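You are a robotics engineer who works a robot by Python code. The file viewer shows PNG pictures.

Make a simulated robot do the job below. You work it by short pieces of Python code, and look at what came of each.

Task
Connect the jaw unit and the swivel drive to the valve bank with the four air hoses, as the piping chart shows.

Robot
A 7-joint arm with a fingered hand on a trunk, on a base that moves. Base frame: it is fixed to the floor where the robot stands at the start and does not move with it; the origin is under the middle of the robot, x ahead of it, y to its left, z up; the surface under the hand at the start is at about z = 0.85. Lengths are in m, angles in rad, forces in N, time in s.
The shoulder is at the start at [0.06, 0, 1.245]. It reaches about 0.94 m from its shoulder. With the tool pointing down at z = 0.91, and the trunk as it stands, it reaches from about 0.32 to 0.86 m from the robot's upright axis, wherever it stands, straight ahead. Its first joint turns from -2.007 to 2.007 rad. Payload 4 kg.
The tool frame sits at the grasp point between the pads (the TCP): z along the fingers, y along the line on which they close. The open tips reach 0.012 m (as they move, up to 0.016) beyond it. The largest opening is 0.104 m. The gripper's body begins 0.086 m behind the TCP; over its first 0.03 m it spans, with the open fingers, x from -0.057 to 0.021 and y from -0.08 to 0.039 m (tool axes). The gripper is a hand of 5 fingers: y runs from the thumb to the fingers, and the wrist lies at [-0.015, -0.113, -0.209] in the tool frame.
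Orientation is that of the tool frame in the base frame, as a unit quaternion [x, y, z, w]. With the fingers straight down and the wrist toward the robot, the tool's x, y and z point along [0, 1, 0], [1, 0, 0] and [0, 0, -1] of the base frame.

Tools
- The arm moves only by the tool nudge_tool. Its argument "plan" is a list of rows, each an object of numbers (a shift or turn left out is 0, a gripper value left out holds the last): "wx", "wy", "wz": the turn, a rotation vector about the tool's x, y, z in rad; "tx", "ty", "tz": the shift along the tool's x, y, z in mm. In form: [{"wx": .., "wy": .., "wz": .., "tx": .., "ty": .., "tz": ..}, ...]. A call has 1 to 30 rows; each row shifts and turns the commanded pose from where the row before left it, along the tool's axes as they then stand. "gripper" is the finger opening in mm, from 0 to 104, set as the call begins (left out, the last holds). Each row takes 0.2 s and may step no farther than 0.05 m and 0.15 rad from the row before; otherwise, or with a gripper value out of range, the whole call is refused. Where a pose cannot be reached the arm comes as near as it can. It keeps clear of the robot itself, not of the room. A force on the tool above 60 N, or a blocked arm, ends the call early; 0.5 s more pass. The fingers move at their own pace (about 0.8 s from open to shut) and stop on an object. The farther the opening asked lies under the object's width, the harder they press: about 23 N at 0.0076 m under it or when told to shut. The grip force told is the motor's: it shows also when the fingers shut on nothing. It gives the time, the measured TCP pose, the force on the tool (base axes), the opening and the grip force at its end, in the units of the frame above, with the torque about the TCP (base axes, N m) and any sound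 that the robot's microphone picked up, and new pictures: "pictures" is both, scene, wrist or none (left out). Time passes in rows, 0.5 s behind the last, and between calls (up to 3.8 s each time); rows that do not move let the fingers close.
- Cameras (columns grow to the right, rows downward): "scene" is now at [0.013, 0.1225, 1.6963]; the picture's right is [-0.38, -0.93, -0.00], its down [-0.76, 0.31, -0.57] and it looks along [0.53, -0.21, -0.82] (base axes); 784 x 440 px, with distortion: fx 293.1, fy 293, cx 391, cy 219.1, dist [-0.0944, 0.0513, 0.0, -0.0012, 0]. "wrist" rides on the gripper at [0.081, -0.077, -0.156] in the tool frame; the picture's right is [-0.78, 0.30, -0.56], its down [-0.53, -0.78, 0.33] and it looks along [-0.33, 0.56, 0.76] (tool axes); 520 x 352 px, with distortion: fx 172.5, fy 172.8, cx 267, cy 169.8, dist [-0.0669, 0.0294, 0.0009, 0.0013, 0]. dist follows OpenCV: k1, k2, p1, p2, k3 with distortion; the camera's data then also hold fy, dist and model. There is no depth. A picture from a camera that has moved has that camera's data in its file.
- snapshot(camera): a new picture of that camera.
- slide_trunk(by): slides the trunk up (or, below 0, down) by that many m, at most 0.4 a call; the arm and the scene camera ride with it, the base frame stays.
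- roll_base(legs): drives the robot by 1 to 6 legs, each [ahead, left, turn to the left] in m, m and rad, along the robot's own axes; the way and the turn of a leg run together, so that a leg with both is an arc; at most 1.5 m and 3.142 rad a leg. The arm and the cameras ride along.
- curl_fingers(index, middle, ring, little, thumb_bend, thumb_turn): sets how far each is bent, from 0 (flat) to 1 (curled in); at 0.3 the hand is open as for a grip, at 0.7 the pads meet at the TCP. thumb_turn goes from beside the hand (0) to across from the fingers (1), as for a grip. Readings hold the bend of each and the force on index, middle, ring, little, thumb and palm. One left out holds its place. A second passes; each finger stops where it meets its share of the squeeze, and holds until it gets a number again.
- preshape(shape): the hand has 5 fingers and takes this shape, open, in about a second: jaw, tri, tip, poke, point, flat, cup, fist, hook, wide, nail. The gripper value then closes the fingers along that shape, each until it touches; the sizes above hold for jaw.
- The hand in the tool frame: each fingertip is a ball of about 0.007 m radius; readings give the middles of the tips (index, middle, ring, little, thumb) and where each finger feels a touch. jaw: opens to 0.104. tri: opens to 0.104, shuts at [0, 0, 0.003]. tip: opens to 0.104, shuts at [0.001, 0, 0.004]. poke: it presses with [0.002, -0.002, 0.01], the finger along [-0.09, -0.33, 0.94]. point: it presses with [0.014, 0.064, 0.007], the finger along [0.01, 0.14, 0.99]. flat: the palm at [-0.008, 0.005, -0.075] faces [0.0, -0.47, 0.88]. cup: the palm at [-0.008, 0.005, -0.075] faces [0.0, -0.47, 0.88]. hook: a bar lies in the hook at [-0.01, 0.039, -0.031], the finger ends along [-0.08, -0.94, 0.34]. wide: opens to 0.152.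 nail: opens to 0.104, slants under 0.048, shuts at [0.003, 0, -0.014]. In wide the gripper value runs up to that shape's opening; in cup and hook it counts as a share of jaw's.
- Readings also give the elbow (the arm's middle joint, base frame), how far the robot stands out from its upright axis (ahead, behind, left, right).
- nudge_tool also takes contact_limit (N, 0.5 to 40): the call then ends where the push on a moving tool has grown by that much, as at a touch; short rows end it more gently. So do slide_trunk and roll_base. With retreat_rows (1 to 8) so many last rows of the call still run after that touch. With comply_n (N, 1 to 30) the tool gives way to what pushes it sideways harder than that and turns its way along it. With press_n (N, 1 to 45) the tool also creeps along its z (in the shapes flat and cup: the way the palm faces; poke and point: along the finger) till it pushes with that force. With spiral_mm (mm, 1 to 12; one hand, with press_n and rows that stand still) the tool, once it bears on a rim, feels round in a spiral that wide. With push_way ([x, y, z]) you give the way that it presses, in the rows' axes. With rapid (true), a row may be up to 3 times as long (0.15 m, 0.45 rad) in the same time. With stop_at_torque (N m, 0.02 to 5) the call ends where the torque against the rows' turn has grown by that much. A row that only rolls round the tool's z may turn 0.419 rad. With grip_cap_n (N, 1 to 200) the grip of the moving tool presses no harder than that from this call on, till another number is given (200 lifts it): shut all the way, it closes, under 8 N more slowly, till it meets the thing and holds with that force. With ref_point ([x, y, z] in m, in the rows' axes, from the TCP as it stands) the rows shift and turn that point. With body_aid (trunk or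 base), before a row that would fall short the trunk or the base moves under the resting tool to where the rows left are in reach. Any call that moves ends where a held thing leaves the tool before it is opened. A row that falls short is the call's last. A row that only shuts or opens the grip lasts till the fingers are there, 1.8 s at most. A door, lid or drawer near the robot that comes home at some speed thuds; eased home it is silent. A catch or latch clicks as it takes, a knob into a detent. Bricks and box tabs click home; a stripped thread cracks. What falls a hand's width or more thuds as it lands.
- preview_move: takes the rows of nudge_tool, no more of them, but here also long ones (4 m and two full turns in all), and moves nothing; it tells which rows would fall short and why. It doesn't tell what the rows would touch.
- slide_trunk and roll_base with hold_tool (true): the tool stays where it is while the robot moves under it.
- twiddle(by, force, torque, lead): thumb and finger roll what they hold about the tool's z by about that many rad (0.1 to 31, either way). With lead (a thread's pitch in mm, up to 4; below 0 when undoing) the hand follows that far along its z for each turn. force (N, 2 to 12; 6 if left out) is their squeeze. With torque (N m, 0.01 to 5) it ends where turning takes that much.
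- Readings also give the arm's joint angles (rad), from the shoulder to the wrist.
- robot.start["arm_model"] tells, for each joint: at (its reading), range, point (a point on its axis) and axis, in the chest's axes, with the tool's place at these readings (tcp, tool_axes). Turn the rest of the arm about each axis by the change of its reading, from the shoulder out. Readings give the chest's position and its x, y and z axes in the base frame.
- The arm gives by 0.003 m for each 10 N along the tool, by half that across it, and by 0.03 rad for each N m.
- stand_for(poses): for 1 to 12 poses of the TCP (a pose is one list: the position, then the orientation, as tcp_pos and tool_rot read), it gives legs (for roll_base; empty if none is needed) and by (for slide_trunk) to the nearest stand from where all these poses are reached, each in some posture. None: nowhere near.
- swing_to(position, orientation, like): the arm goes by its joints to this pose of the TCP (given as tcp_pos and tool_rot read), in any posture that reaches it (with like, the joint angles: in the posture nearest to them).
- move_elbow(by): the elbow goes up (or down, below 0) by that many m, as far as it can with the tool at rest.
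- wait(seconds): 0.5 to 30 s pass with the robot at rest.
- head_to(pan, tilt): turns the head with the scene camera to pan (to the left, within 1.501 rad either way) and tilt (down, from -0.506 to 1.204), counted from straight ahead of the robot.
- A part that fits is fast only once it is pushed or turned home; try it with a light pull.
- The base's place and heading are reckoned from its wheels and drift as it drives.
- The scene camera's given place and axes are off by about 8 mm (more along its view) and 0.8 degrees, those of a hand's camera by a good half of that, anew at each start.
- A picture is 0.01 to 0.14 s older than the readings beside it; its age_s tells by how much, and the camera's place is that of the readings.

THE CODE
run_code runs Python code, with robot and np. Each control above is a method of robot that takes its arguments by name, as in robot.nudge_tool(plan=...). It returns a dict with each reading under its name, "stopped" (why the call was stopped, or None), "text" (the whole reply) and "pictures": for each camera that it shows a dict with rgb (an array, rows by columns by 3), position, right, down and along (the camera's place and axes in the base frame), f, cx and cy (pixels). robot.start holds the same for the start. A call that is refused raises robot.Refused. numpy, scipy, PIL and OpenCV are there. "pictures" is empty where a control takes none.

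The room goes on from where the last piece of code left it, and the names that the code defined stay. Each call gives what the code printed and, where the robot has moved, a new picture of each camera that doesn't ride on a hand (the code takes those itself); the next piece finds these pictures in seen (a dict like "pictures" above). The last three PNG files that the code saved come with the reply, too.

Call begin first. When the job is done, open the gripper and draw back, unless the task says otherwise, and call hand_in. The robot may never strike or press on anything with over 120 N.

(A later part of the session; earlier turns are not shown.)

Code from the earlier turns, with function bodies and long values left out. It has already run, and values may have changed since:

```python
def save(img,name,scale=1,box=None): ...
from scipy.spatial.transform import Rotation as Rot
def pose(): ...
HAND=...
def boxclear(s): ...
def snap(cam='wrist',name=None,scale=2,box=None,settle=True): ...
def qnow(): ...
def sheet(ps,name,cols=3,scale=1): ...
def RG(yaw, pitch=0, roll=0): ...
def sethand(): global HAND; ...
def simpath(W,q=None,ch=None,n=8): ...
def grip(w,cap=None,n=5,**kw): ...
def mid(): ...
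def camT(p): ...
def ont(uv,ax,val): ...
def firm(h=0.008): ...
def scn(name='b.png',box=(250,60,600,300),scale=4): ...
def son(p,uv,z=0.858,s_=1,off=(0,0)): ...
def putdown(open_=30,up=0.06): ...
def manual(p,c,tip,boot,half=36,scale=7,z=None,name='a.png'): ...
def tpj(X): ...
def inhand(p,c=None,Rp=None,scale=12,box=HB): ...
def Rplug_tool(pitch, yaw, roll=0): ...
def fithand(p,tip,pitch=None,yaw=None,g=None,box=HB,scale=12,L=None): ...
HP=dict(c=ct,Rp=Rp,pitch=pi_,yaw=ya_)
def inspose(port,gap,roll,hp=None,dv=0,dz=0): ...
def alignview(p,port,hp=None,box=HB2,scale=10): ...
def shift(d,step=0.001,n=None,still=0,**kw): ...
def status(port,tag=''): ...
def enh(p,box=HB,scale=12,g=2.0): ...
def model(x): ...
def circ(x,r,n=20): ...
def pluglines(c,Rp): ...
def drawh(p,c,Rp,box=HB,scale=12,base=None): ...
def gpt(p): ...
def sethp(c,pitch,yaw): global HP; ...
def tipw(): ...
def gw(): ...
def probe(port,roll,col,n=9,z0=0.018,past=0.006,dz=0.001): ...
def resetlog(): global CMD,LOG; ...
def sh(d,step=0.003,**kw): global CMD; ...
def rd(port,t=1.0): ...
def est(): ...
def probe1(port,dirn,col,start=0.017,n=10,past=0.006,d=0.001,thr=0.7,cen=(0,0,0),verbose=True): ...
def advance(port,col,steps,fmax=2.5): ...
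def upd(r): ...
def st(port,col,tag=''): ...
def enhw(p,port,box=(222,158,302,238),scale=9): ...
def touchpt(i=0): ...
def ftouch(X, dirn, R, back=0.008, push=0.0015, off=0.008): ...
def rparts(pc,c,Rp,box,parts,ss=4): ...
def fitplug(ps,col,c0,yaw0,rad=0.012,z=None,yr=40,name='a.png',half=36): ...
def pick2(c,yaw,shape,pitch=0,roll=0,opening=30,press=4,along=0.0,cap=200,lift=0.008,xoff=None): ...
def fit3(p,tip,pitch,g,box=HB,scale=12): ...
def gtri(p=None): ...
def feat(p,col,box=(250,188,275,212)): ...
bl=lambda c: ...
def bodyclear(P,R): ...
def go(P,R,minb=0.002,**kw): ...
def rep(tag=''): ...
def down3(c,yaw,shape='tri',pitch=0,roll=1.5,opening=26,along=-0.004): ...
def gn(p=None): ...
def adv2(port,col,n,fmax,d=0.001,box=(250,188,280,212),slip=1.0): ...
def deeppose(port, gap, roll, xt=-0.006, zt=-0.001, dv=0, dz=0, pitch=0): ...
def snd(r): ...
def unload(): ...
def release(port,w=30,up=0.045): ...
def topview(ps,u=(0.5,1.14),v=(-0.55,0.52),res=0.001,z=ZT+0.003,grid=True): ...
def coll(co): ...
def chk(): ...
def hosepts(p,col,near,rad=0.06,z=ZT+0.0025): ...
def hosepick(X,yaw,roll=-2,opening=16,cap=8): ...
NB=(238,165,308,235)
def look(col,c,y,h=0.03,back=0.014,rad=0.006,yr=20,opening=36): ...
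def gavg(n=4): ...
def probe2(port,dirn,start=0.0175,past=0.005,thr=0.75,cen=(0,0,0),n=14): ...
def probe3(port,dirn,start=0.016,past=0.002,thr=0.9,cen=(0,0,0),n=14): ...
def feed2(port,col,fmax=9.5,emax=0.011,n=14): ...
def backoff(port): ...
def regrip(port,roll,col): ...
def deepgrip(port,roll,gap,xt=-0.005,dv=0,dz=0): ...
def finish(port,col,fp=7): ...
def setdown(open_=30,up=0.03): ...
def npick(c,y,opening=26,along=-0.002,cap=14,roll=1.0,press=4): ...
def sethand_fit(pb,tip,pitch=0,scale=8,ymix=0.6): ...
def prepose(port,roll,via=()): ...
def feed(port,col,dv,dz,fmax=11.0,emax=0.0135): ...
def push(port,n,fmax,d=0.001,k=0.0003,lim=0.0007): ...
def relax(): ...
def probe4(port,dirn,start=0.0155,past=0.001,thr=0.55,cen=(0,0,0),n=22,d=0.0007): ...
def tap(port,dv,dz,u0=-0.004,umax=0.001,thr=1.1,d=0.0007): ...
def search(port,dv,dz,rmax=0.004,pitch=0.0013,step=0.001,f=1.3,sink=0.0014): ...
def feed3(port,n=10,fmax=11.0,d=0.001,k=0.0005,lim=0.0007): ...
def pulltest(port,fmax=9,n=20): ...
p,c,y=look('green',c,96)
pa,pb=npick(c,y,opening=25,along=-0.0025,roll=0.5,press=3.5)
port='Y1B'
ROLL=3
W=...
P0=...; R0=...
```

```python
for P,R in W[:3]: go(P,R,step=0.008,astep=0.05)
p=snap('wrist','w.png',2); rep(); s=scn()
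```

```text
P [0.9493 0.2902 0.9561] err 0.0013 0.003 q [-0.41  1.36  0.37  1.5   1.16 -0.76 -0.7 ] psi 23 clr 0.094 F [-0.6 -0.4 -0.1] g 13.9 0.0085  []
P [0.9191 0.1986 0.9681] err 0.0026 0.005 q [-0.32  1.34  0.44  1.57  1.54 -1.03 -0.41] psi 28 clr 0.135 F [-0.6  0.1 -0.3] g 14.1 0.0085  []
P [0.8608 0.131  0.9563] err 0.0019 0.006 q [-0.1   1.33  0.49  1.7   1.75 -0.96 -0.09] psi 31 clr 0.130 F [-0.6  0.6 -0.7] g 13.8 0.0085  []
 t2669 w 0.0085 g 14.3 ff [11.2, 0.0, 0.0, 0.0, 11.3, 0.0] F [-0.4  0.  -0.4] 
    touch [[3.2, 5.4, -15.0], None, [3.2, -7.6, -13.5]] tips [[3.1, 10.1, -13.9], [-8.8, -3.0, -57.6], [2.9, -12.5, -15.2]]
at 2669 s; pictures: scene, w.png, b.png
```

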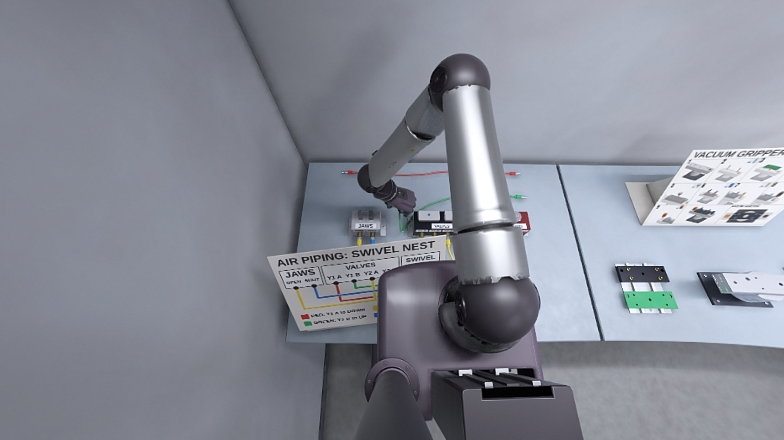

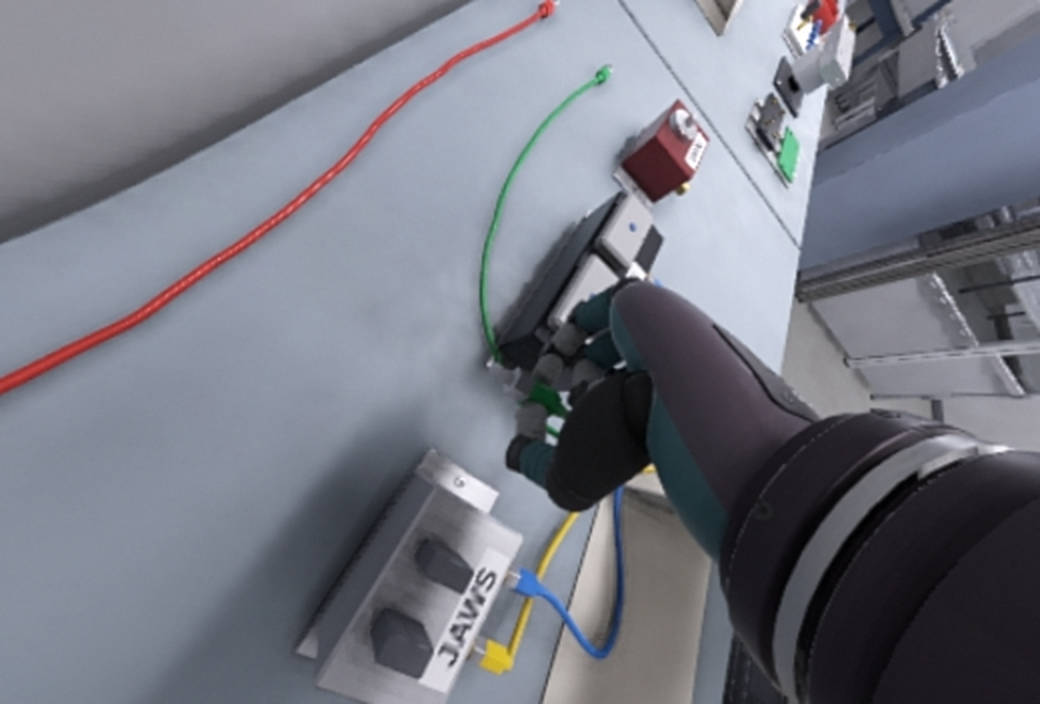

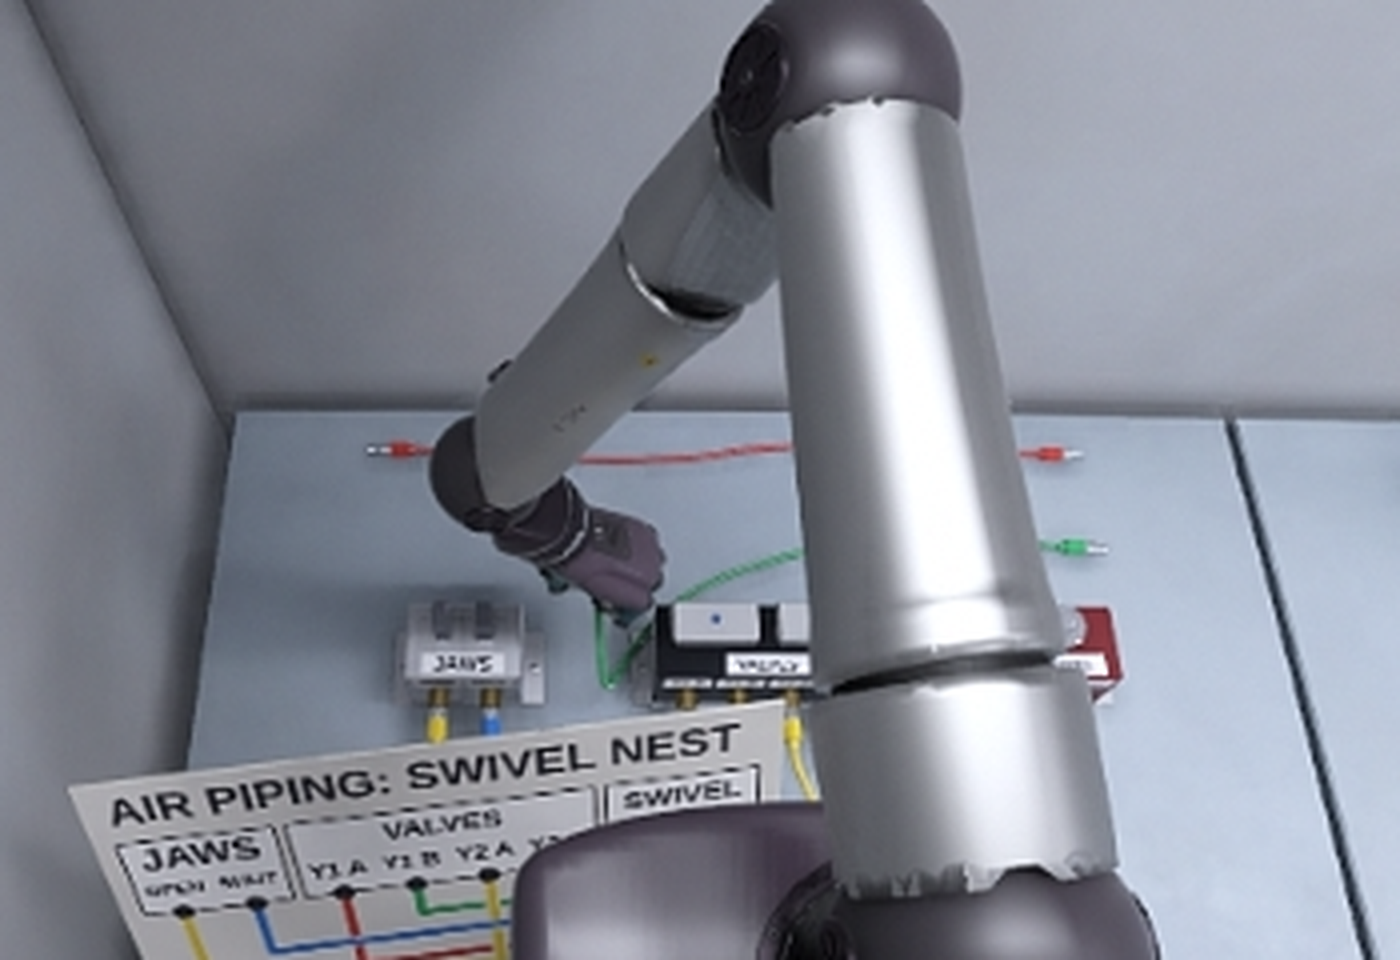

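```python
W2=[(np.array([0.80,0.125,0.925]),RG(0,0,8)),(np.array([0.757,0.11,0.905]),RG(0,0,8)),(np.array([0.742,0.05,0.89]),RG(0,0,5))]
q=simpath(W2)
for P,R in W2: go(P,R,step=0.006,astep=0.05)
p=snap('wrist','w.png',2); rep(); s=scn()
```

```text
[0.8   0.125 0.925] clear 0.068 chest 0.133 margin 0.88 |q6|min 0.94 [-0.17  1.4   0.45  1.77  1.71 -0.94  0.16] psi 32 (30, 24)
[0.757 0.11  0.905] clear 0.024 chest 0.124 margin 0.80 |q6|min 0.88 [-0.21  1.46  0.4   1.85  1.61 -0.88  0.33] psi 31 (30, 9)
[0.742 0.05  0.89 ] clear 0.025 chest 0.118 margin 0.75 |q6|min 0.84 [-0.17  1.5   0.3   1.9   1.49 -0.84  0.42] psi 25 (26, 9)
P [0.7984 0.1251 0.9245] err 0.0017 0.006 q [-0.17  1.4   0.45  1.78  1.71 -0.93  0.16] psi 32 clr 0.067 F [0.8 0.6 0.2] g 14.1 0.0086  []
P [0.7578 0.1088 0.9063] err 0.0020 0.008 q [-0.21  1.45  0.4   1.85  1.61 -0.89  0.34] psi 31 clr 0.026 F [ 0.5 -0.6 -0.1] g 14.1 0.0085  []
P [0.7436 0.0493 0.888 ] err 0.0026 0.011 q [-0.17  1.5   0.3   1.9   1.48 -0.84  0.42] psi 25 clr 0.028 F [0.2 0.2 0.1] g 13.5 0.0086  []
 t2677 w 0.0086 g 14.7 ff [12.1, 0.0, 0.1, 0.0, 11.9, 0.0] F [ 0.4  0.3 -0.6] 
    touch [[2.7, 5.7, -14.6], None, [3.3, -8.5, -14.1]] tips [[3.4, 10.8, -14.0], [-8.8, -3.0, -57.6], [2.1, -13.5, -14.9]]
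at 2677 s; pictures: scene, w.png, b.png
```

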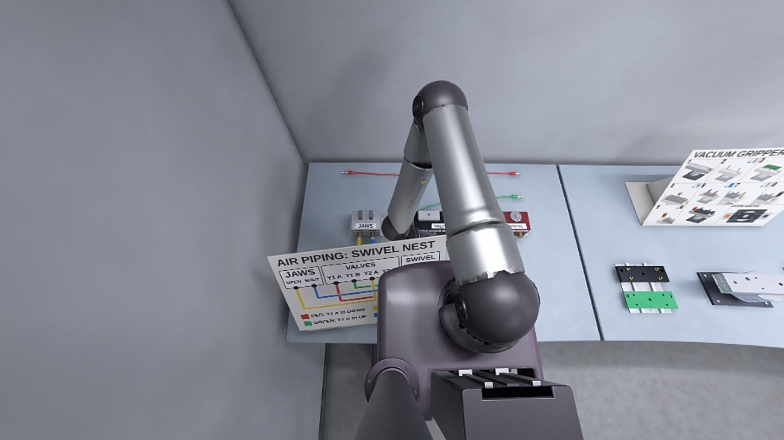

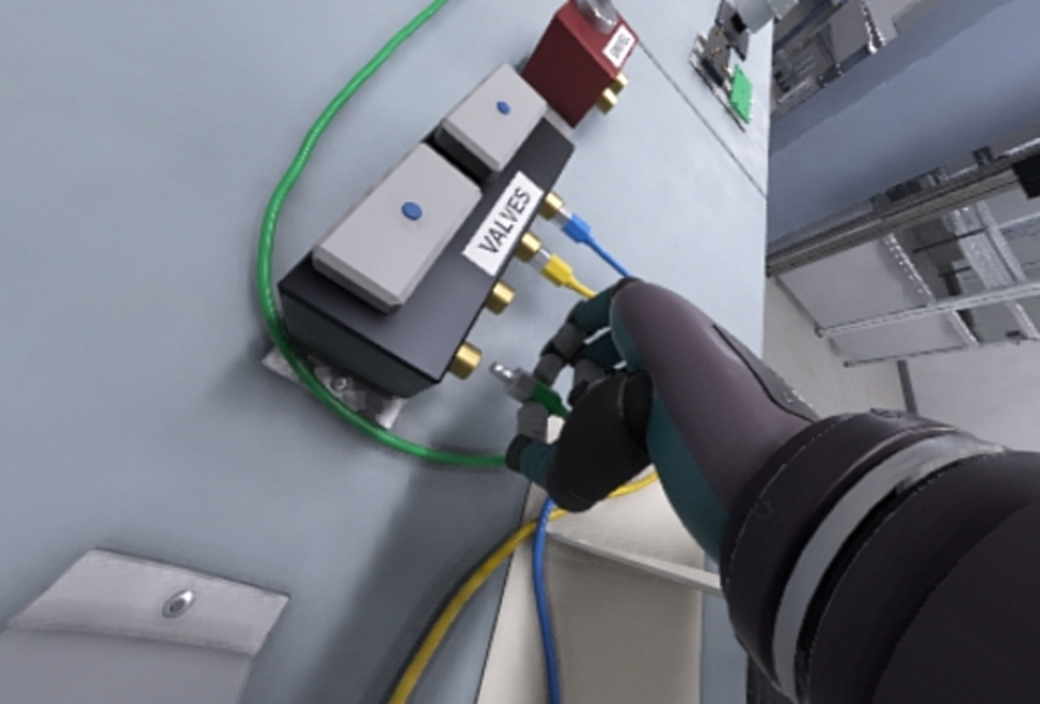

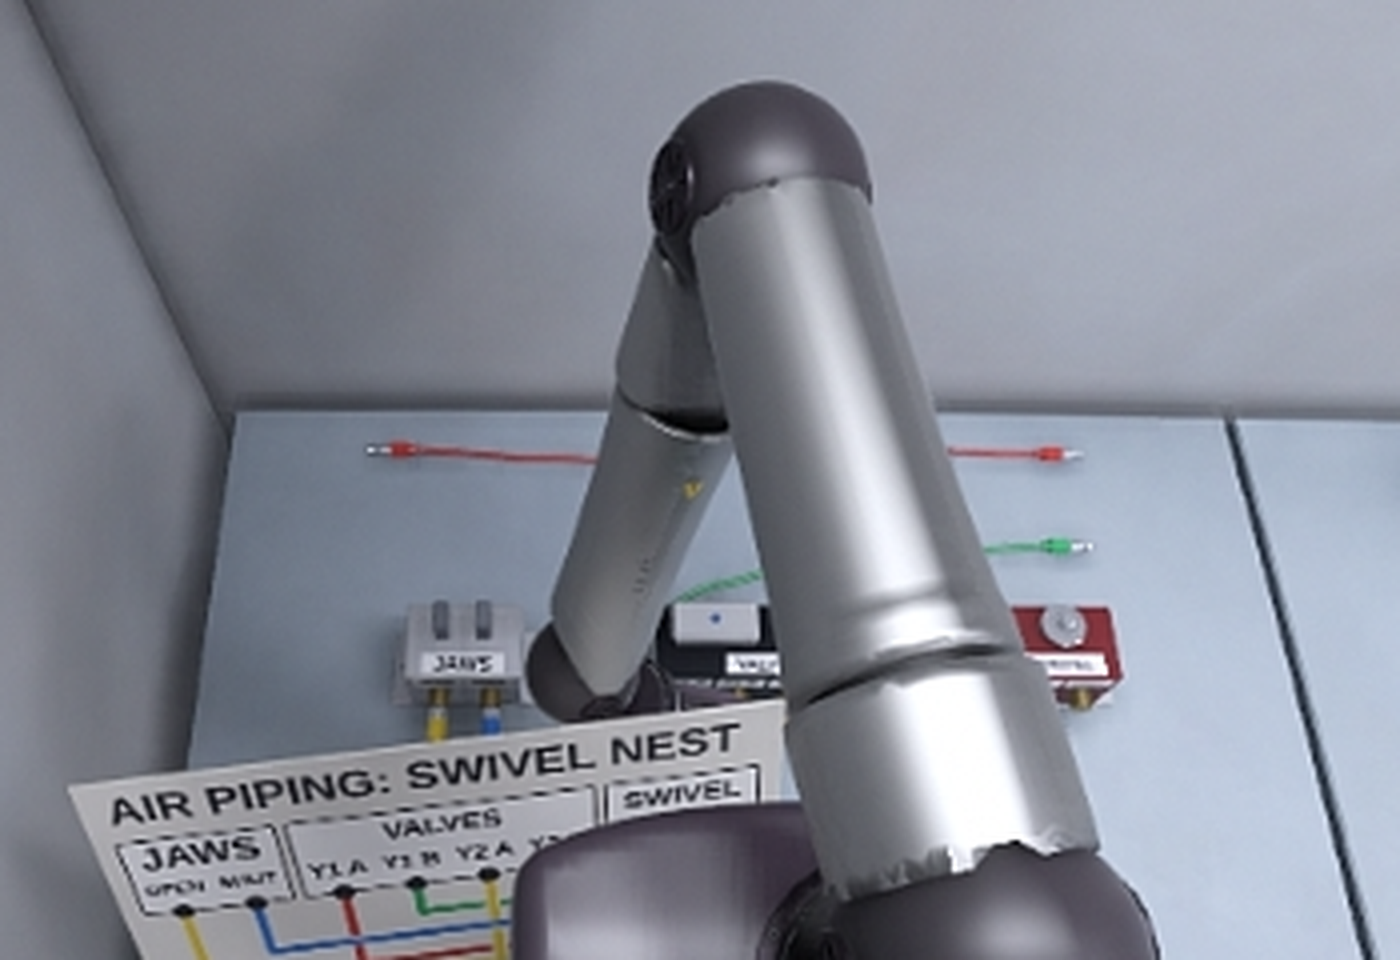

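```python
p=prepose(port,ROLL)
```

```text
P [0.7322 0.0056 0.8702] err 0.0026 0.006 q [-0.13  1.55  0.22  1.89  1.42 -0.81  0.48] psi 21 clr 0.023 F [ 0.6 -0.7 -0.9] g 13.9 0.0086  []
 t2685 w 0.0091 g 13.8 ff [11.7, 0.1, 0.0, 0.0, 11.6, 0.0] F [ 0.2  0.1 -0.1] 
    touch [[2.3, 6.1, -14.2], None, [3.1, -8.0, -14.1]] tips [[3.4, 10.8, -14.0], [-8.8, -3.0, -57.6], [3.3, -13.5, -14.4]]
[-0.0162  0.0007 -0.0006]
at 2685 s; pictures: scene, w.png, a.png
```

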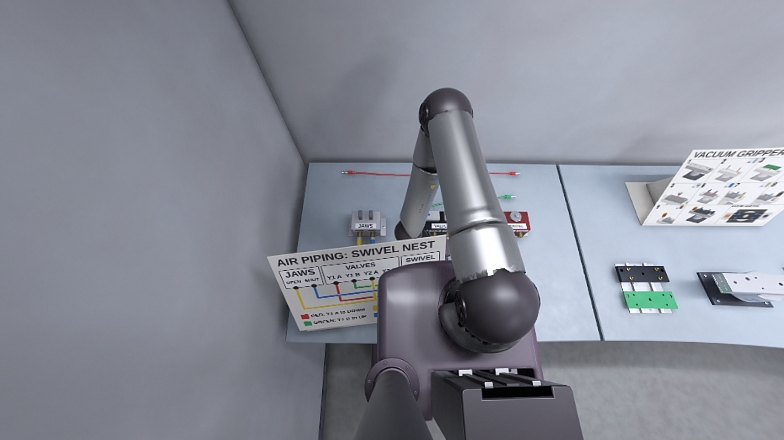

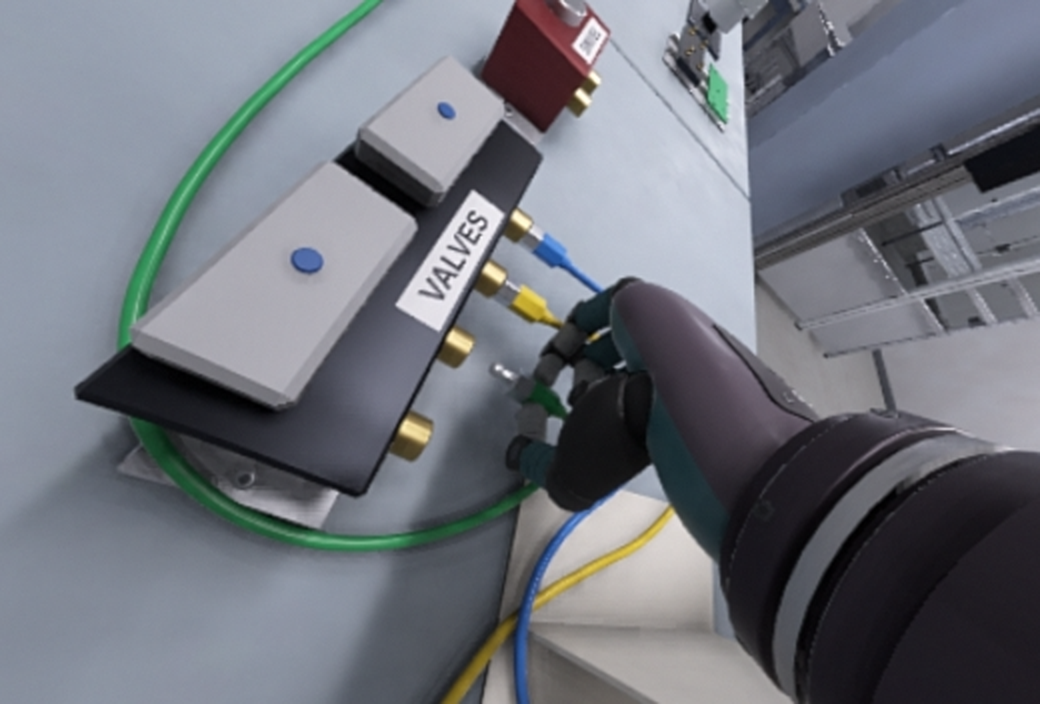

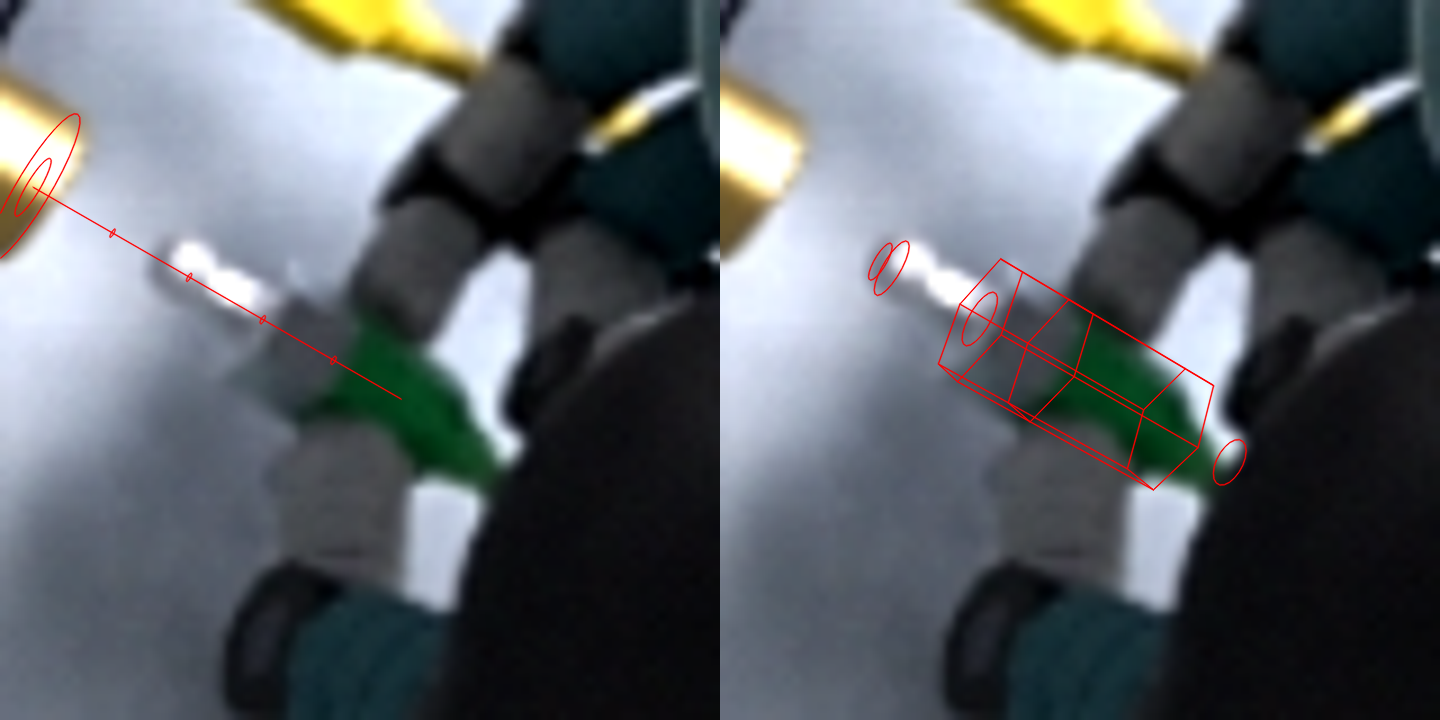

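```python
ct=probe4(port,[0,0,1],start=0.0155,past=0.002,n=16,d=0.0005); print('top',ct)
cl=probe4(port,[0,1,0],start=0.0150,past=0.002,n=16,d=0.0005); print('left',cl); rep()
cb=probe4(port,[0,0,-1],start=0.0155,past=0.002,n=16,d=0.0005); print('bottom',cb); rep(); print(est())
```

```text
15.9:0.02 15.4:-0.08 14.9:-0.05 14.4:-0.12 13.9:0.02 13.4:-0.02 12.9:-0.06 12.4:-0.22 11.9:-0.04 11.4:-0.05 10.9:0.02 10.4:0.11 9.9:0.15 9.4:0.25 8.9:0.34 8.4:0.35
top 0.009549609267024705
   15.2:-0.03 14.7:-0.07 14.2:0.36 13.7:0.26 13.2:-0.10 12.7:0.31 12.2:0.77
left 0.013238153008889312
 t2799 w 0.0086 g 14.0 ff [11.7, 0.1, 0.1, 0.0, 11.7, 0.0] F [ 0.3 -0.2  0.3] 
    touch [[3.2, 5.6, -14.3], None, [3.1, -8.1, -13.9]] tips [[3.5, 10.3, -13.8], [-8.8, -3.0, -57.6], [3.0, -13.6, -15.0]]
STOP stopped in row 3: the force on the tool changed by as much as was aske
bottom nan
 t2809 w 0.0082 g 14.3 ff [12.4, 0.1, 0.0, 0.1, 12.5, 0.0] F [1.2 0.6 0.9] 
    touch [[2.7, 5.8, -14.0], None, [3.3, -7.6, -14.3]] tips [[3.2, 9.9, -14.2], [-8.8, -3.0, -57.6], [3.0, -13.6, -15.0]]
[-0.0158 -0.0001 -0.0158]
at 2809 s; pictures: scene
```

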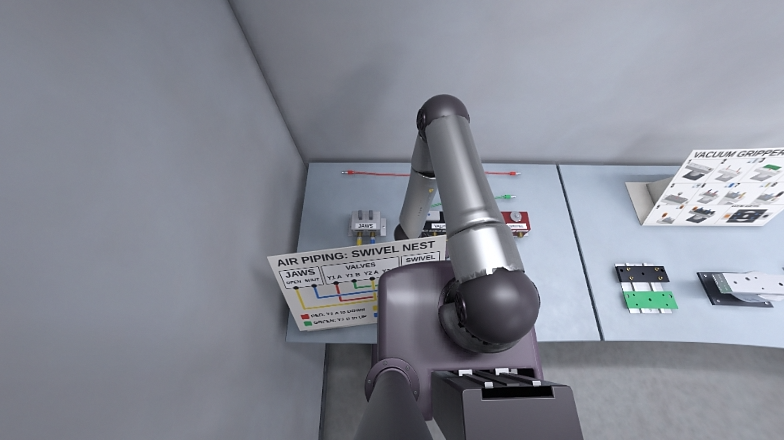

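```python
p_before=p
sh([0,0,0.0005-est()[2]]); sh([-0.006-est()[0],-est()[1],0]); F=rd(port,2); print(est(),F)
p=snap(settle=False); IB2=(222,155,302,235)
sheet([drawh(p_before,HP['c'],HP['Rp'],IB2,8),drawh(p,HP['c'],HP['Rp'],IB2,8),enhw(p,port,IB2,8)],'a.png',3); rep()
```

```text
[-0.0063  0.0009  0.0002] [-0.0899 -0.2536 -0.14  ]
 t2814 w 0.0082 g 14.3 ff [12.4, 0.0, 0.0, 0.0, 12.3, 0.0] F [-0.1 -0.3 -0.1] 
    touch [[3.4, 6.5, -13.5], None, [3.7, -7.6, -14.5]] tips [[3.2, 9.9, -14.2], [-8.8, -3.0, -57.6], [3.0, -13.6, -15.0]]
at 2813 s; pictures: scene, a.png
```

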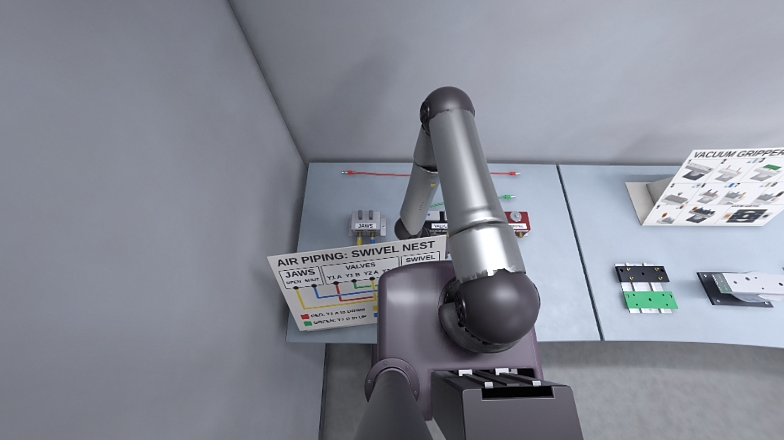

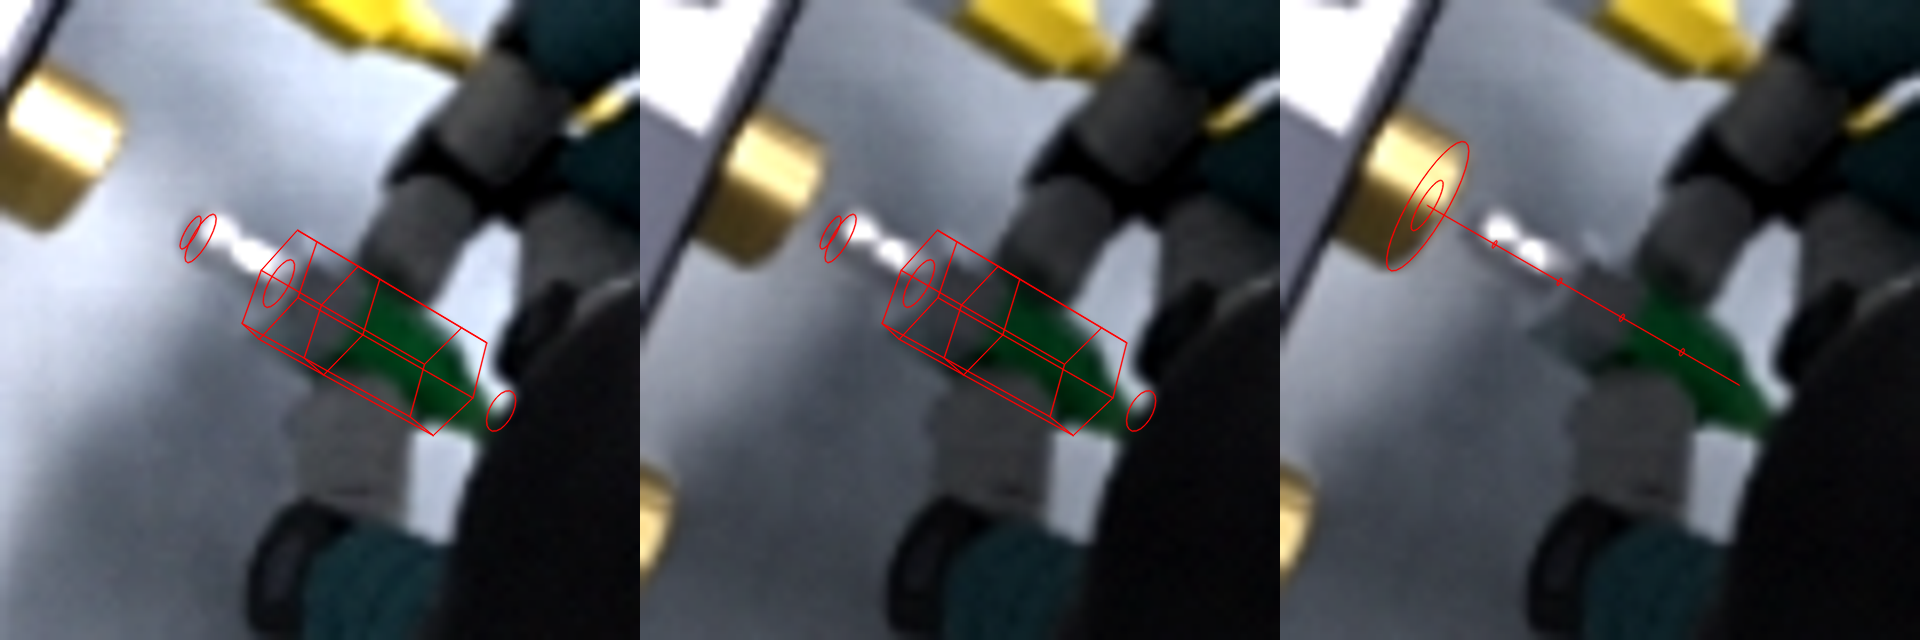

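```python
ct=probe4(port,[0,0,1],start=0.0135,past=0.004,n=14,d=0.0005,thr=0.55); print('top',ct); rep(); print(est())
```

```text
14.1:-0.09 13.6:-0.06 13.1:0.15 12.6:-0.10 12.1:-0.11 11.6:-0.09 11.1:0.25 10.6:0.34 10.1:0.56
top 0.011452274836997347
 t2859 w 0.0081 g 13.9 ff [13.1, 0.0, 0.0, 0.1, 13.2, 0.0] F [ 0.5 -0.6 -0.7] 
    touch [[3.5, 5.9, -14.9], None, [3.5, -7.8, -13.9]] tips [[2.7, 10.2, -14.5], [-8.8, -3.0, -57.6], [3.0, -13.6, -15.0]]
[-0.009  -0.0005  0.0141]
at 2859 s; pictures: scene
```

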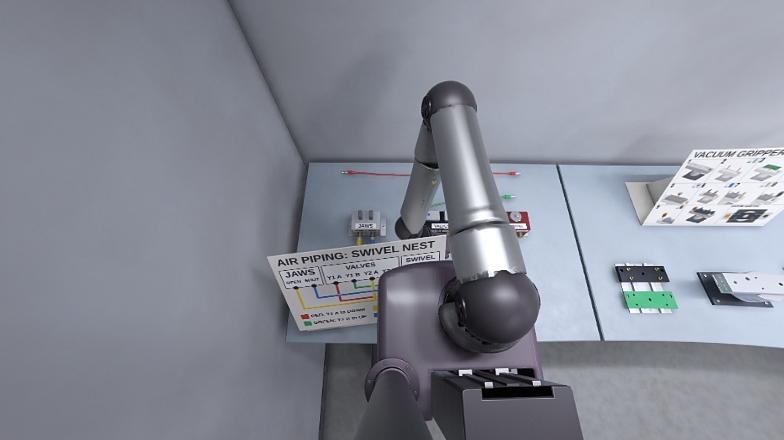

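```python
sh([0,0.0005-est()[1],-0.001-est()[2]]); rd(port,1); ok=feed(port,'green',0.0005,-0.001); print(ok); rep()
```

```text
[-4.   0.5 -1. ] F [ 0.  -0.  -0.3] 0.0081 [2.7 3. ]
[-3.   0.4 -1.1] F [-0.1 -0.3 -0.4] 0.0083 [2.7 3. ]
[-2.   0.4 -1. ] F [ 0.  -0.1 -0. ] 0.0083 [2.7 3. ]
[-1.   0.3 -1. ] F [-0.2 -0.2  0. ] 0.0083 [2.7 3. ]
[ 0.   0.3 -1. ] F [-0.1 -0.  -0. ] 0.0083 [2.7 3. ]
[ 1.   0.3 -1.1] F [-0.7  0.9  0.6] 0.0083 [2.7 3. ]
[ 2.   0.8 -1.1] F [-1.5  1.3  1.1] 0.0083 [2.7 1.7]
[ 3.   1.3 -0.5] F [-2.1 -0.9 -0.6] 0.0083 [2.7 1.7]
[ 4.   0.8 -0.5] F [-3.4 -0.3 -0.5] 0.0083 [2.7 1.7]
[ 5.   0.8 -0.5] F [-4.5  0.4 -0.5] 0.0082 [2.7 2.7]
[ 6.   0.8 -0.4] F [-5.4  0.3 -0.6] 0.0082 [2.7 2.7]
[ 7.   0.8 -0.5] F [-4.4  0.5 -0.2] 0.0082 [2.7 2.7]
[ 8.   0.9 -0.5] F [-5.1 -0.3  0.1] 0.0083 [2.7 2.7]
[ 9.   0.8 -0.6] F [-6.7  0.2  0.2] 0.0083 [2.7 2.7]
[10.   0.8 -0.6] F [-6.9  0.1  0.5] 0.0083 [2.7 2.7]
[11.   0.8 -0.6] F [-8.7  0.5  1.1] 0.0083 [2.7 2.4]
[12.   0.8 -0.1] F [-9.1  0.1 -0.4] 0.0082 [2.7 2.4]
[13.   0.8 -0.1] F [-9.9  0.1  0.5] 0.0082 [2.7 2.4]
[14.   0.8 -0.2] F [-10.5  -0.2   0.1] 0.0082 [2.7 2.4]
True
 t2888 w 0.0082 g 13.3 ff [12.6, 0.0, 0.0, 0.0, 12.3, 0.0] F [-10.5  -0.2   0.1] 
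    touch [[2.9, 6.5, -13.9], None, [1.5, -8.4, -13.9]] tips [[2.7, 10.2, -14.5], [-8.8, -3.0, -57.6], [2.4, -13.0, -14.9]]
at 2888 s; pictures: scene, a.png
```

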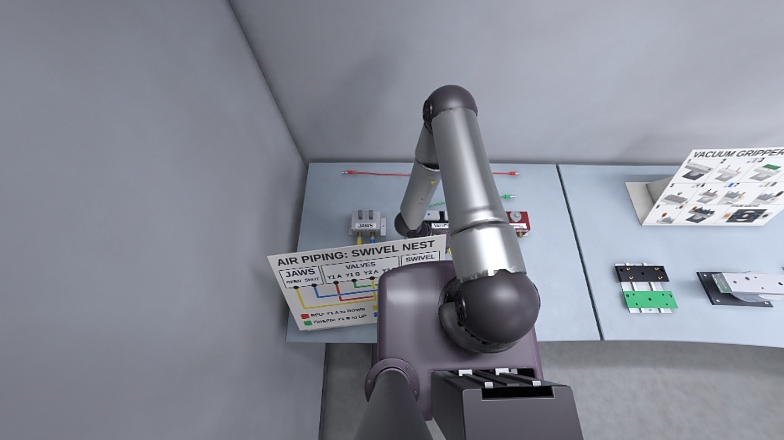

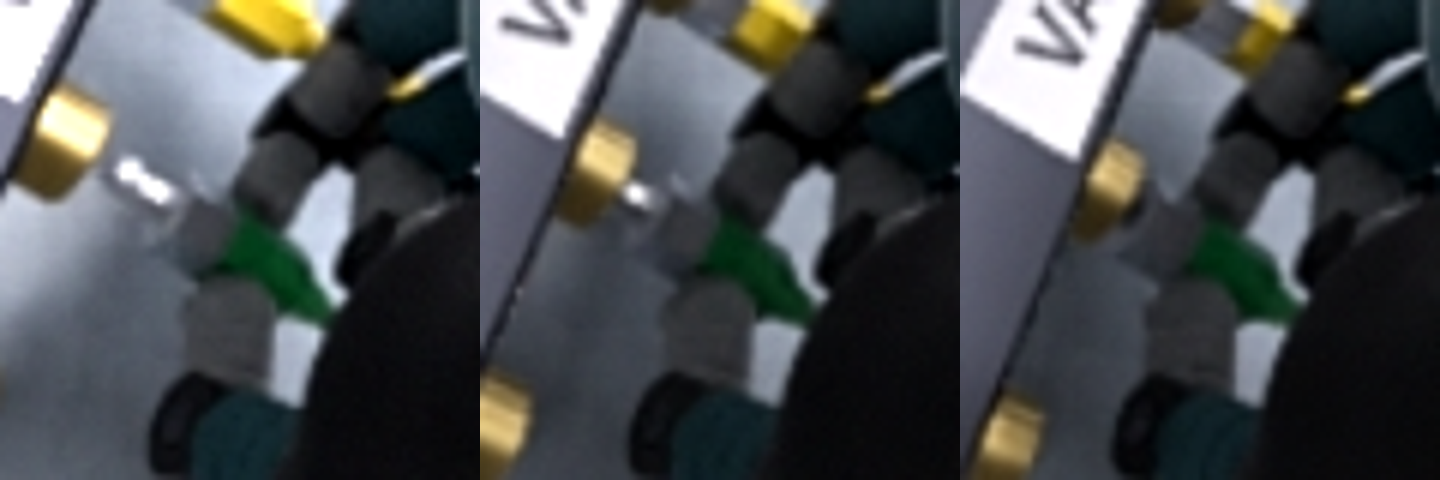

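```python
def regrip(port,roll,col,op=22,op2=26):
    grip(op,cap=200); rep('open'); P0,R0=pose(); go(P0+R0@[-0.002,0,-0.05],R0,step=0.006)
    upd(robot.preshape(shape='tri')); grip(op2); sethand()
    P,R=deeppose(port,0.005,roll); go(P+R@[0,0,-0.032],R,step=0.008); pa=snap('wrist','w.png',2)
    save(enhw(pa,port,(212,158,292,238),9),'a.png'); return pa
backoff(port); ROLL2=6
P0,R0=pose(); P1,R1=deeppose(port,0.005,ROLL2); P2,R2=deeppose(port,0.006,ROLL2,xt=-0.0115,dz=-0.001)
q=simpath([(P0+R0@[-0.002,0,-0.05],R0),(P1+R1@[0,0,-0.032],R1),(P2,R2),(P2+[0.02,0,0],R2),(P2+[-0.006,0,0.035],R2)])
```

```text
unloaded [2.2 0.9 1. ]
[0.7519 0.0013 0.9212] clear 0.038 chest 0.118 margin 0.67 |q6|min 0.81 [-0.09  1.39  0.24  1.98  1.5  -0.82  0.37] psi 19 (21, 9)
[0.7561 0.0001 0.9175] clear 0.035 chest 0.119 margin 0.65 |q6|min 0.76 [-0.06  1.39  0.22  2.    1.4  -0.76  0.39] psi 18 (21, 9)
[0.7496 0.0034 0.8847] clear 0.036 chest 0.120 margin 0.66 |q6|min 0.76 [-0.08  1.49  0.21  1.93  1.36 -0.76  0.44] psi 18 (23, 9)
[0.7696 0.0034 0.8847] clear 0.041 chest 0.123 margin 0.73 |q6|min 0.76 [-0.07  1.48  0.21  1.88  1.42 -0.76  0.35] psi 18 (20, 9)
[0.7436 0.0034 0.9197] clear 0.025 chest 0.107 margin 0.62 |q6|min 0.76 [-0.08  1.39  0.23  2.03  1.38 -0.77  0.44] psi 18 (21, 9)
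at 2892 s; pictures: scene
```

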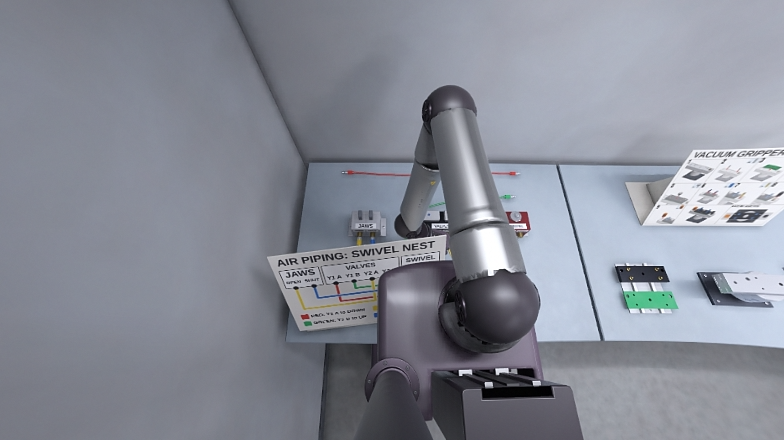

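```python
pa=regrip(port,ROLL2,'green'); rep()
```

```text
open t2894 w 0.0228 g 0.1 ff [7.6, 0.0, 0.1, 0.0, 0.0, 0.1] F [1.  3.8 1.7] 
    touch [[2.7, 43.0, -19.3], None, None] tips [[1.6, 19.6, -13.7], [-9.3, -3.8, -46.2], [4.0, -19.1, -15.5]]
P [0.7523 0.0012 0.921 ] err 0.0043 0.004 q [-0.09  1.4   0.24  1.98  1.5  -0.82  0.37] psi 19 clr 0.038 F [ 0.4 -0.   0.2] g 0.0 0.0235  []
P [ 0.7569 -0.0006  0.9181] err 0.0012 0.003 q [-0.06  1.38  0.22  2.    1.4  -0.76  0.39] psi 18 clr 0.037 F [-0.5  0.5 -0.5] g 0.1 0.0246  []
 t2902 w 0.0246 g 0.0 ff [0.0, 0.1, 0.0, 0.0, 0.0, 0.1] F [-0.2  0.   0.3] 
    touch [None, None, None] tips [[9.0, 20.2, 3.5], [-8.8, 20.3, 3.9], [-0.4, -19.8, 3.1]]
at 2902 s; pictures: scene, w.png, a.png
```

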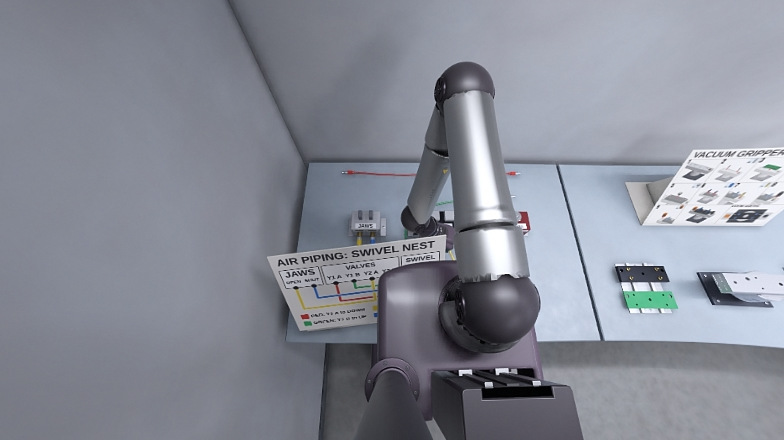

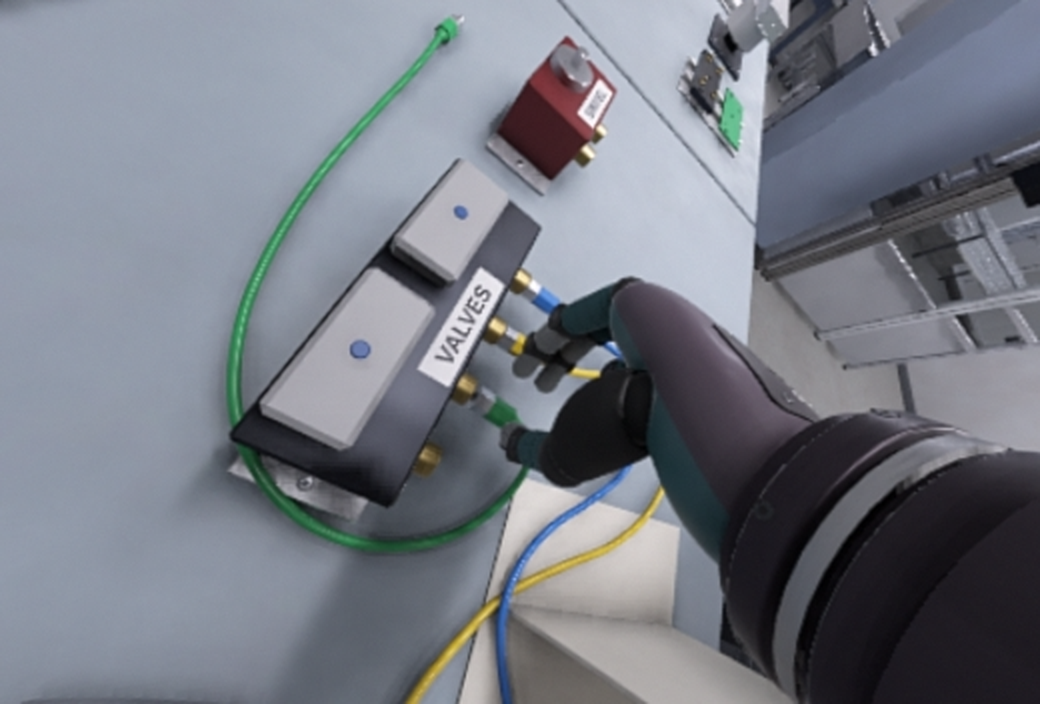

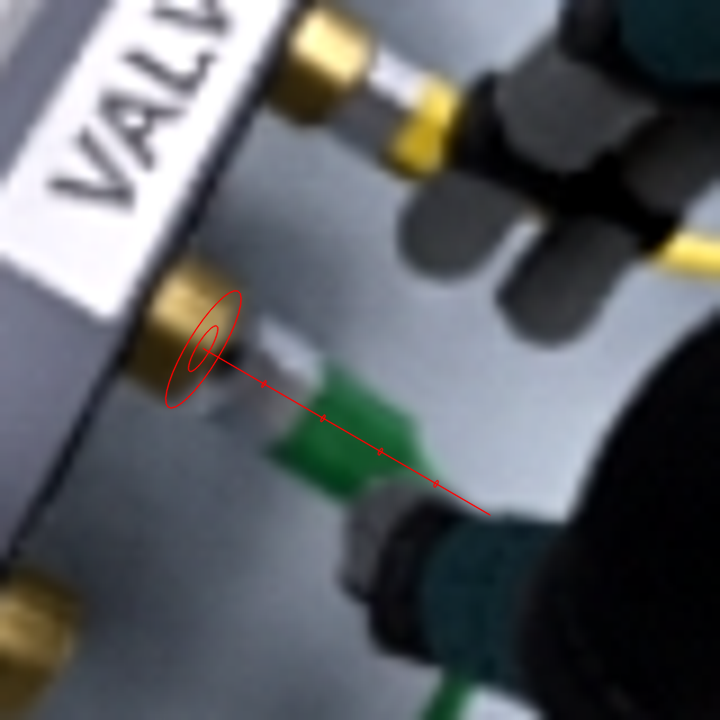

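```python
grip(21); rep(); ROLL2=3
deepgrip(port,ROLL2,0.0055,-0.0115,dz=-0.0005,dv=0.001); unload()
```

```text
t2903 w 0.0219 g 0.2 ff [0.0, 0.1, 0.0, 0.1, 0.0, 0.0] F [ 0.1  0.1 -0. ] 
    touch [None, None, None] tips [[9.3, 17.2, 3.4], [-8.8, 17.5, 3.6], [0.0, -17.8, 2.9]]
P [0.7508 0.0049 0.8857] err 0.0010 0.001 q [-0.12  1.5   0.22  1.91  1.43 -0.81  0.41] psi 19 clr 0.039 F [-0.1 -0.7  0.5] g 0.0 0.0219  []
soft t2909 w 0.004 g 8.3 ff [6.1, 2.9, 0.0, 0.1, 9.4, 0.1] F [-0.2 -0.4  0.2] 
    touch [[8.9, 4.9, 4.1], [-7.4, 3.6, 2.5], [0.4, -9.2, 3.1]] tips [[8.8, 10.0, 5.6], [-8.0, 8.2, 4.4], [-0.2, -14.0, 3.3]]
firm t2910 w 0.003 g 22.4 ff [12.0, 8.2, 0.0, 0.1, 22.7, 0.0] F [ 1.1 -0.2  0.1] 
    touch [[7.5, 6.9, 4.1], [-8.6, 2.5, 1.2], [-0.7, -7.3, 0.3]] tips [[6.9, 10.0, 5.5], [-9.8, 7.9, 2.9], [-1.5, -11.5, 3.2]]
unloaded [ 1.1 -0.2  0.1]
at 2910 s; pictures: scene, b.png
```

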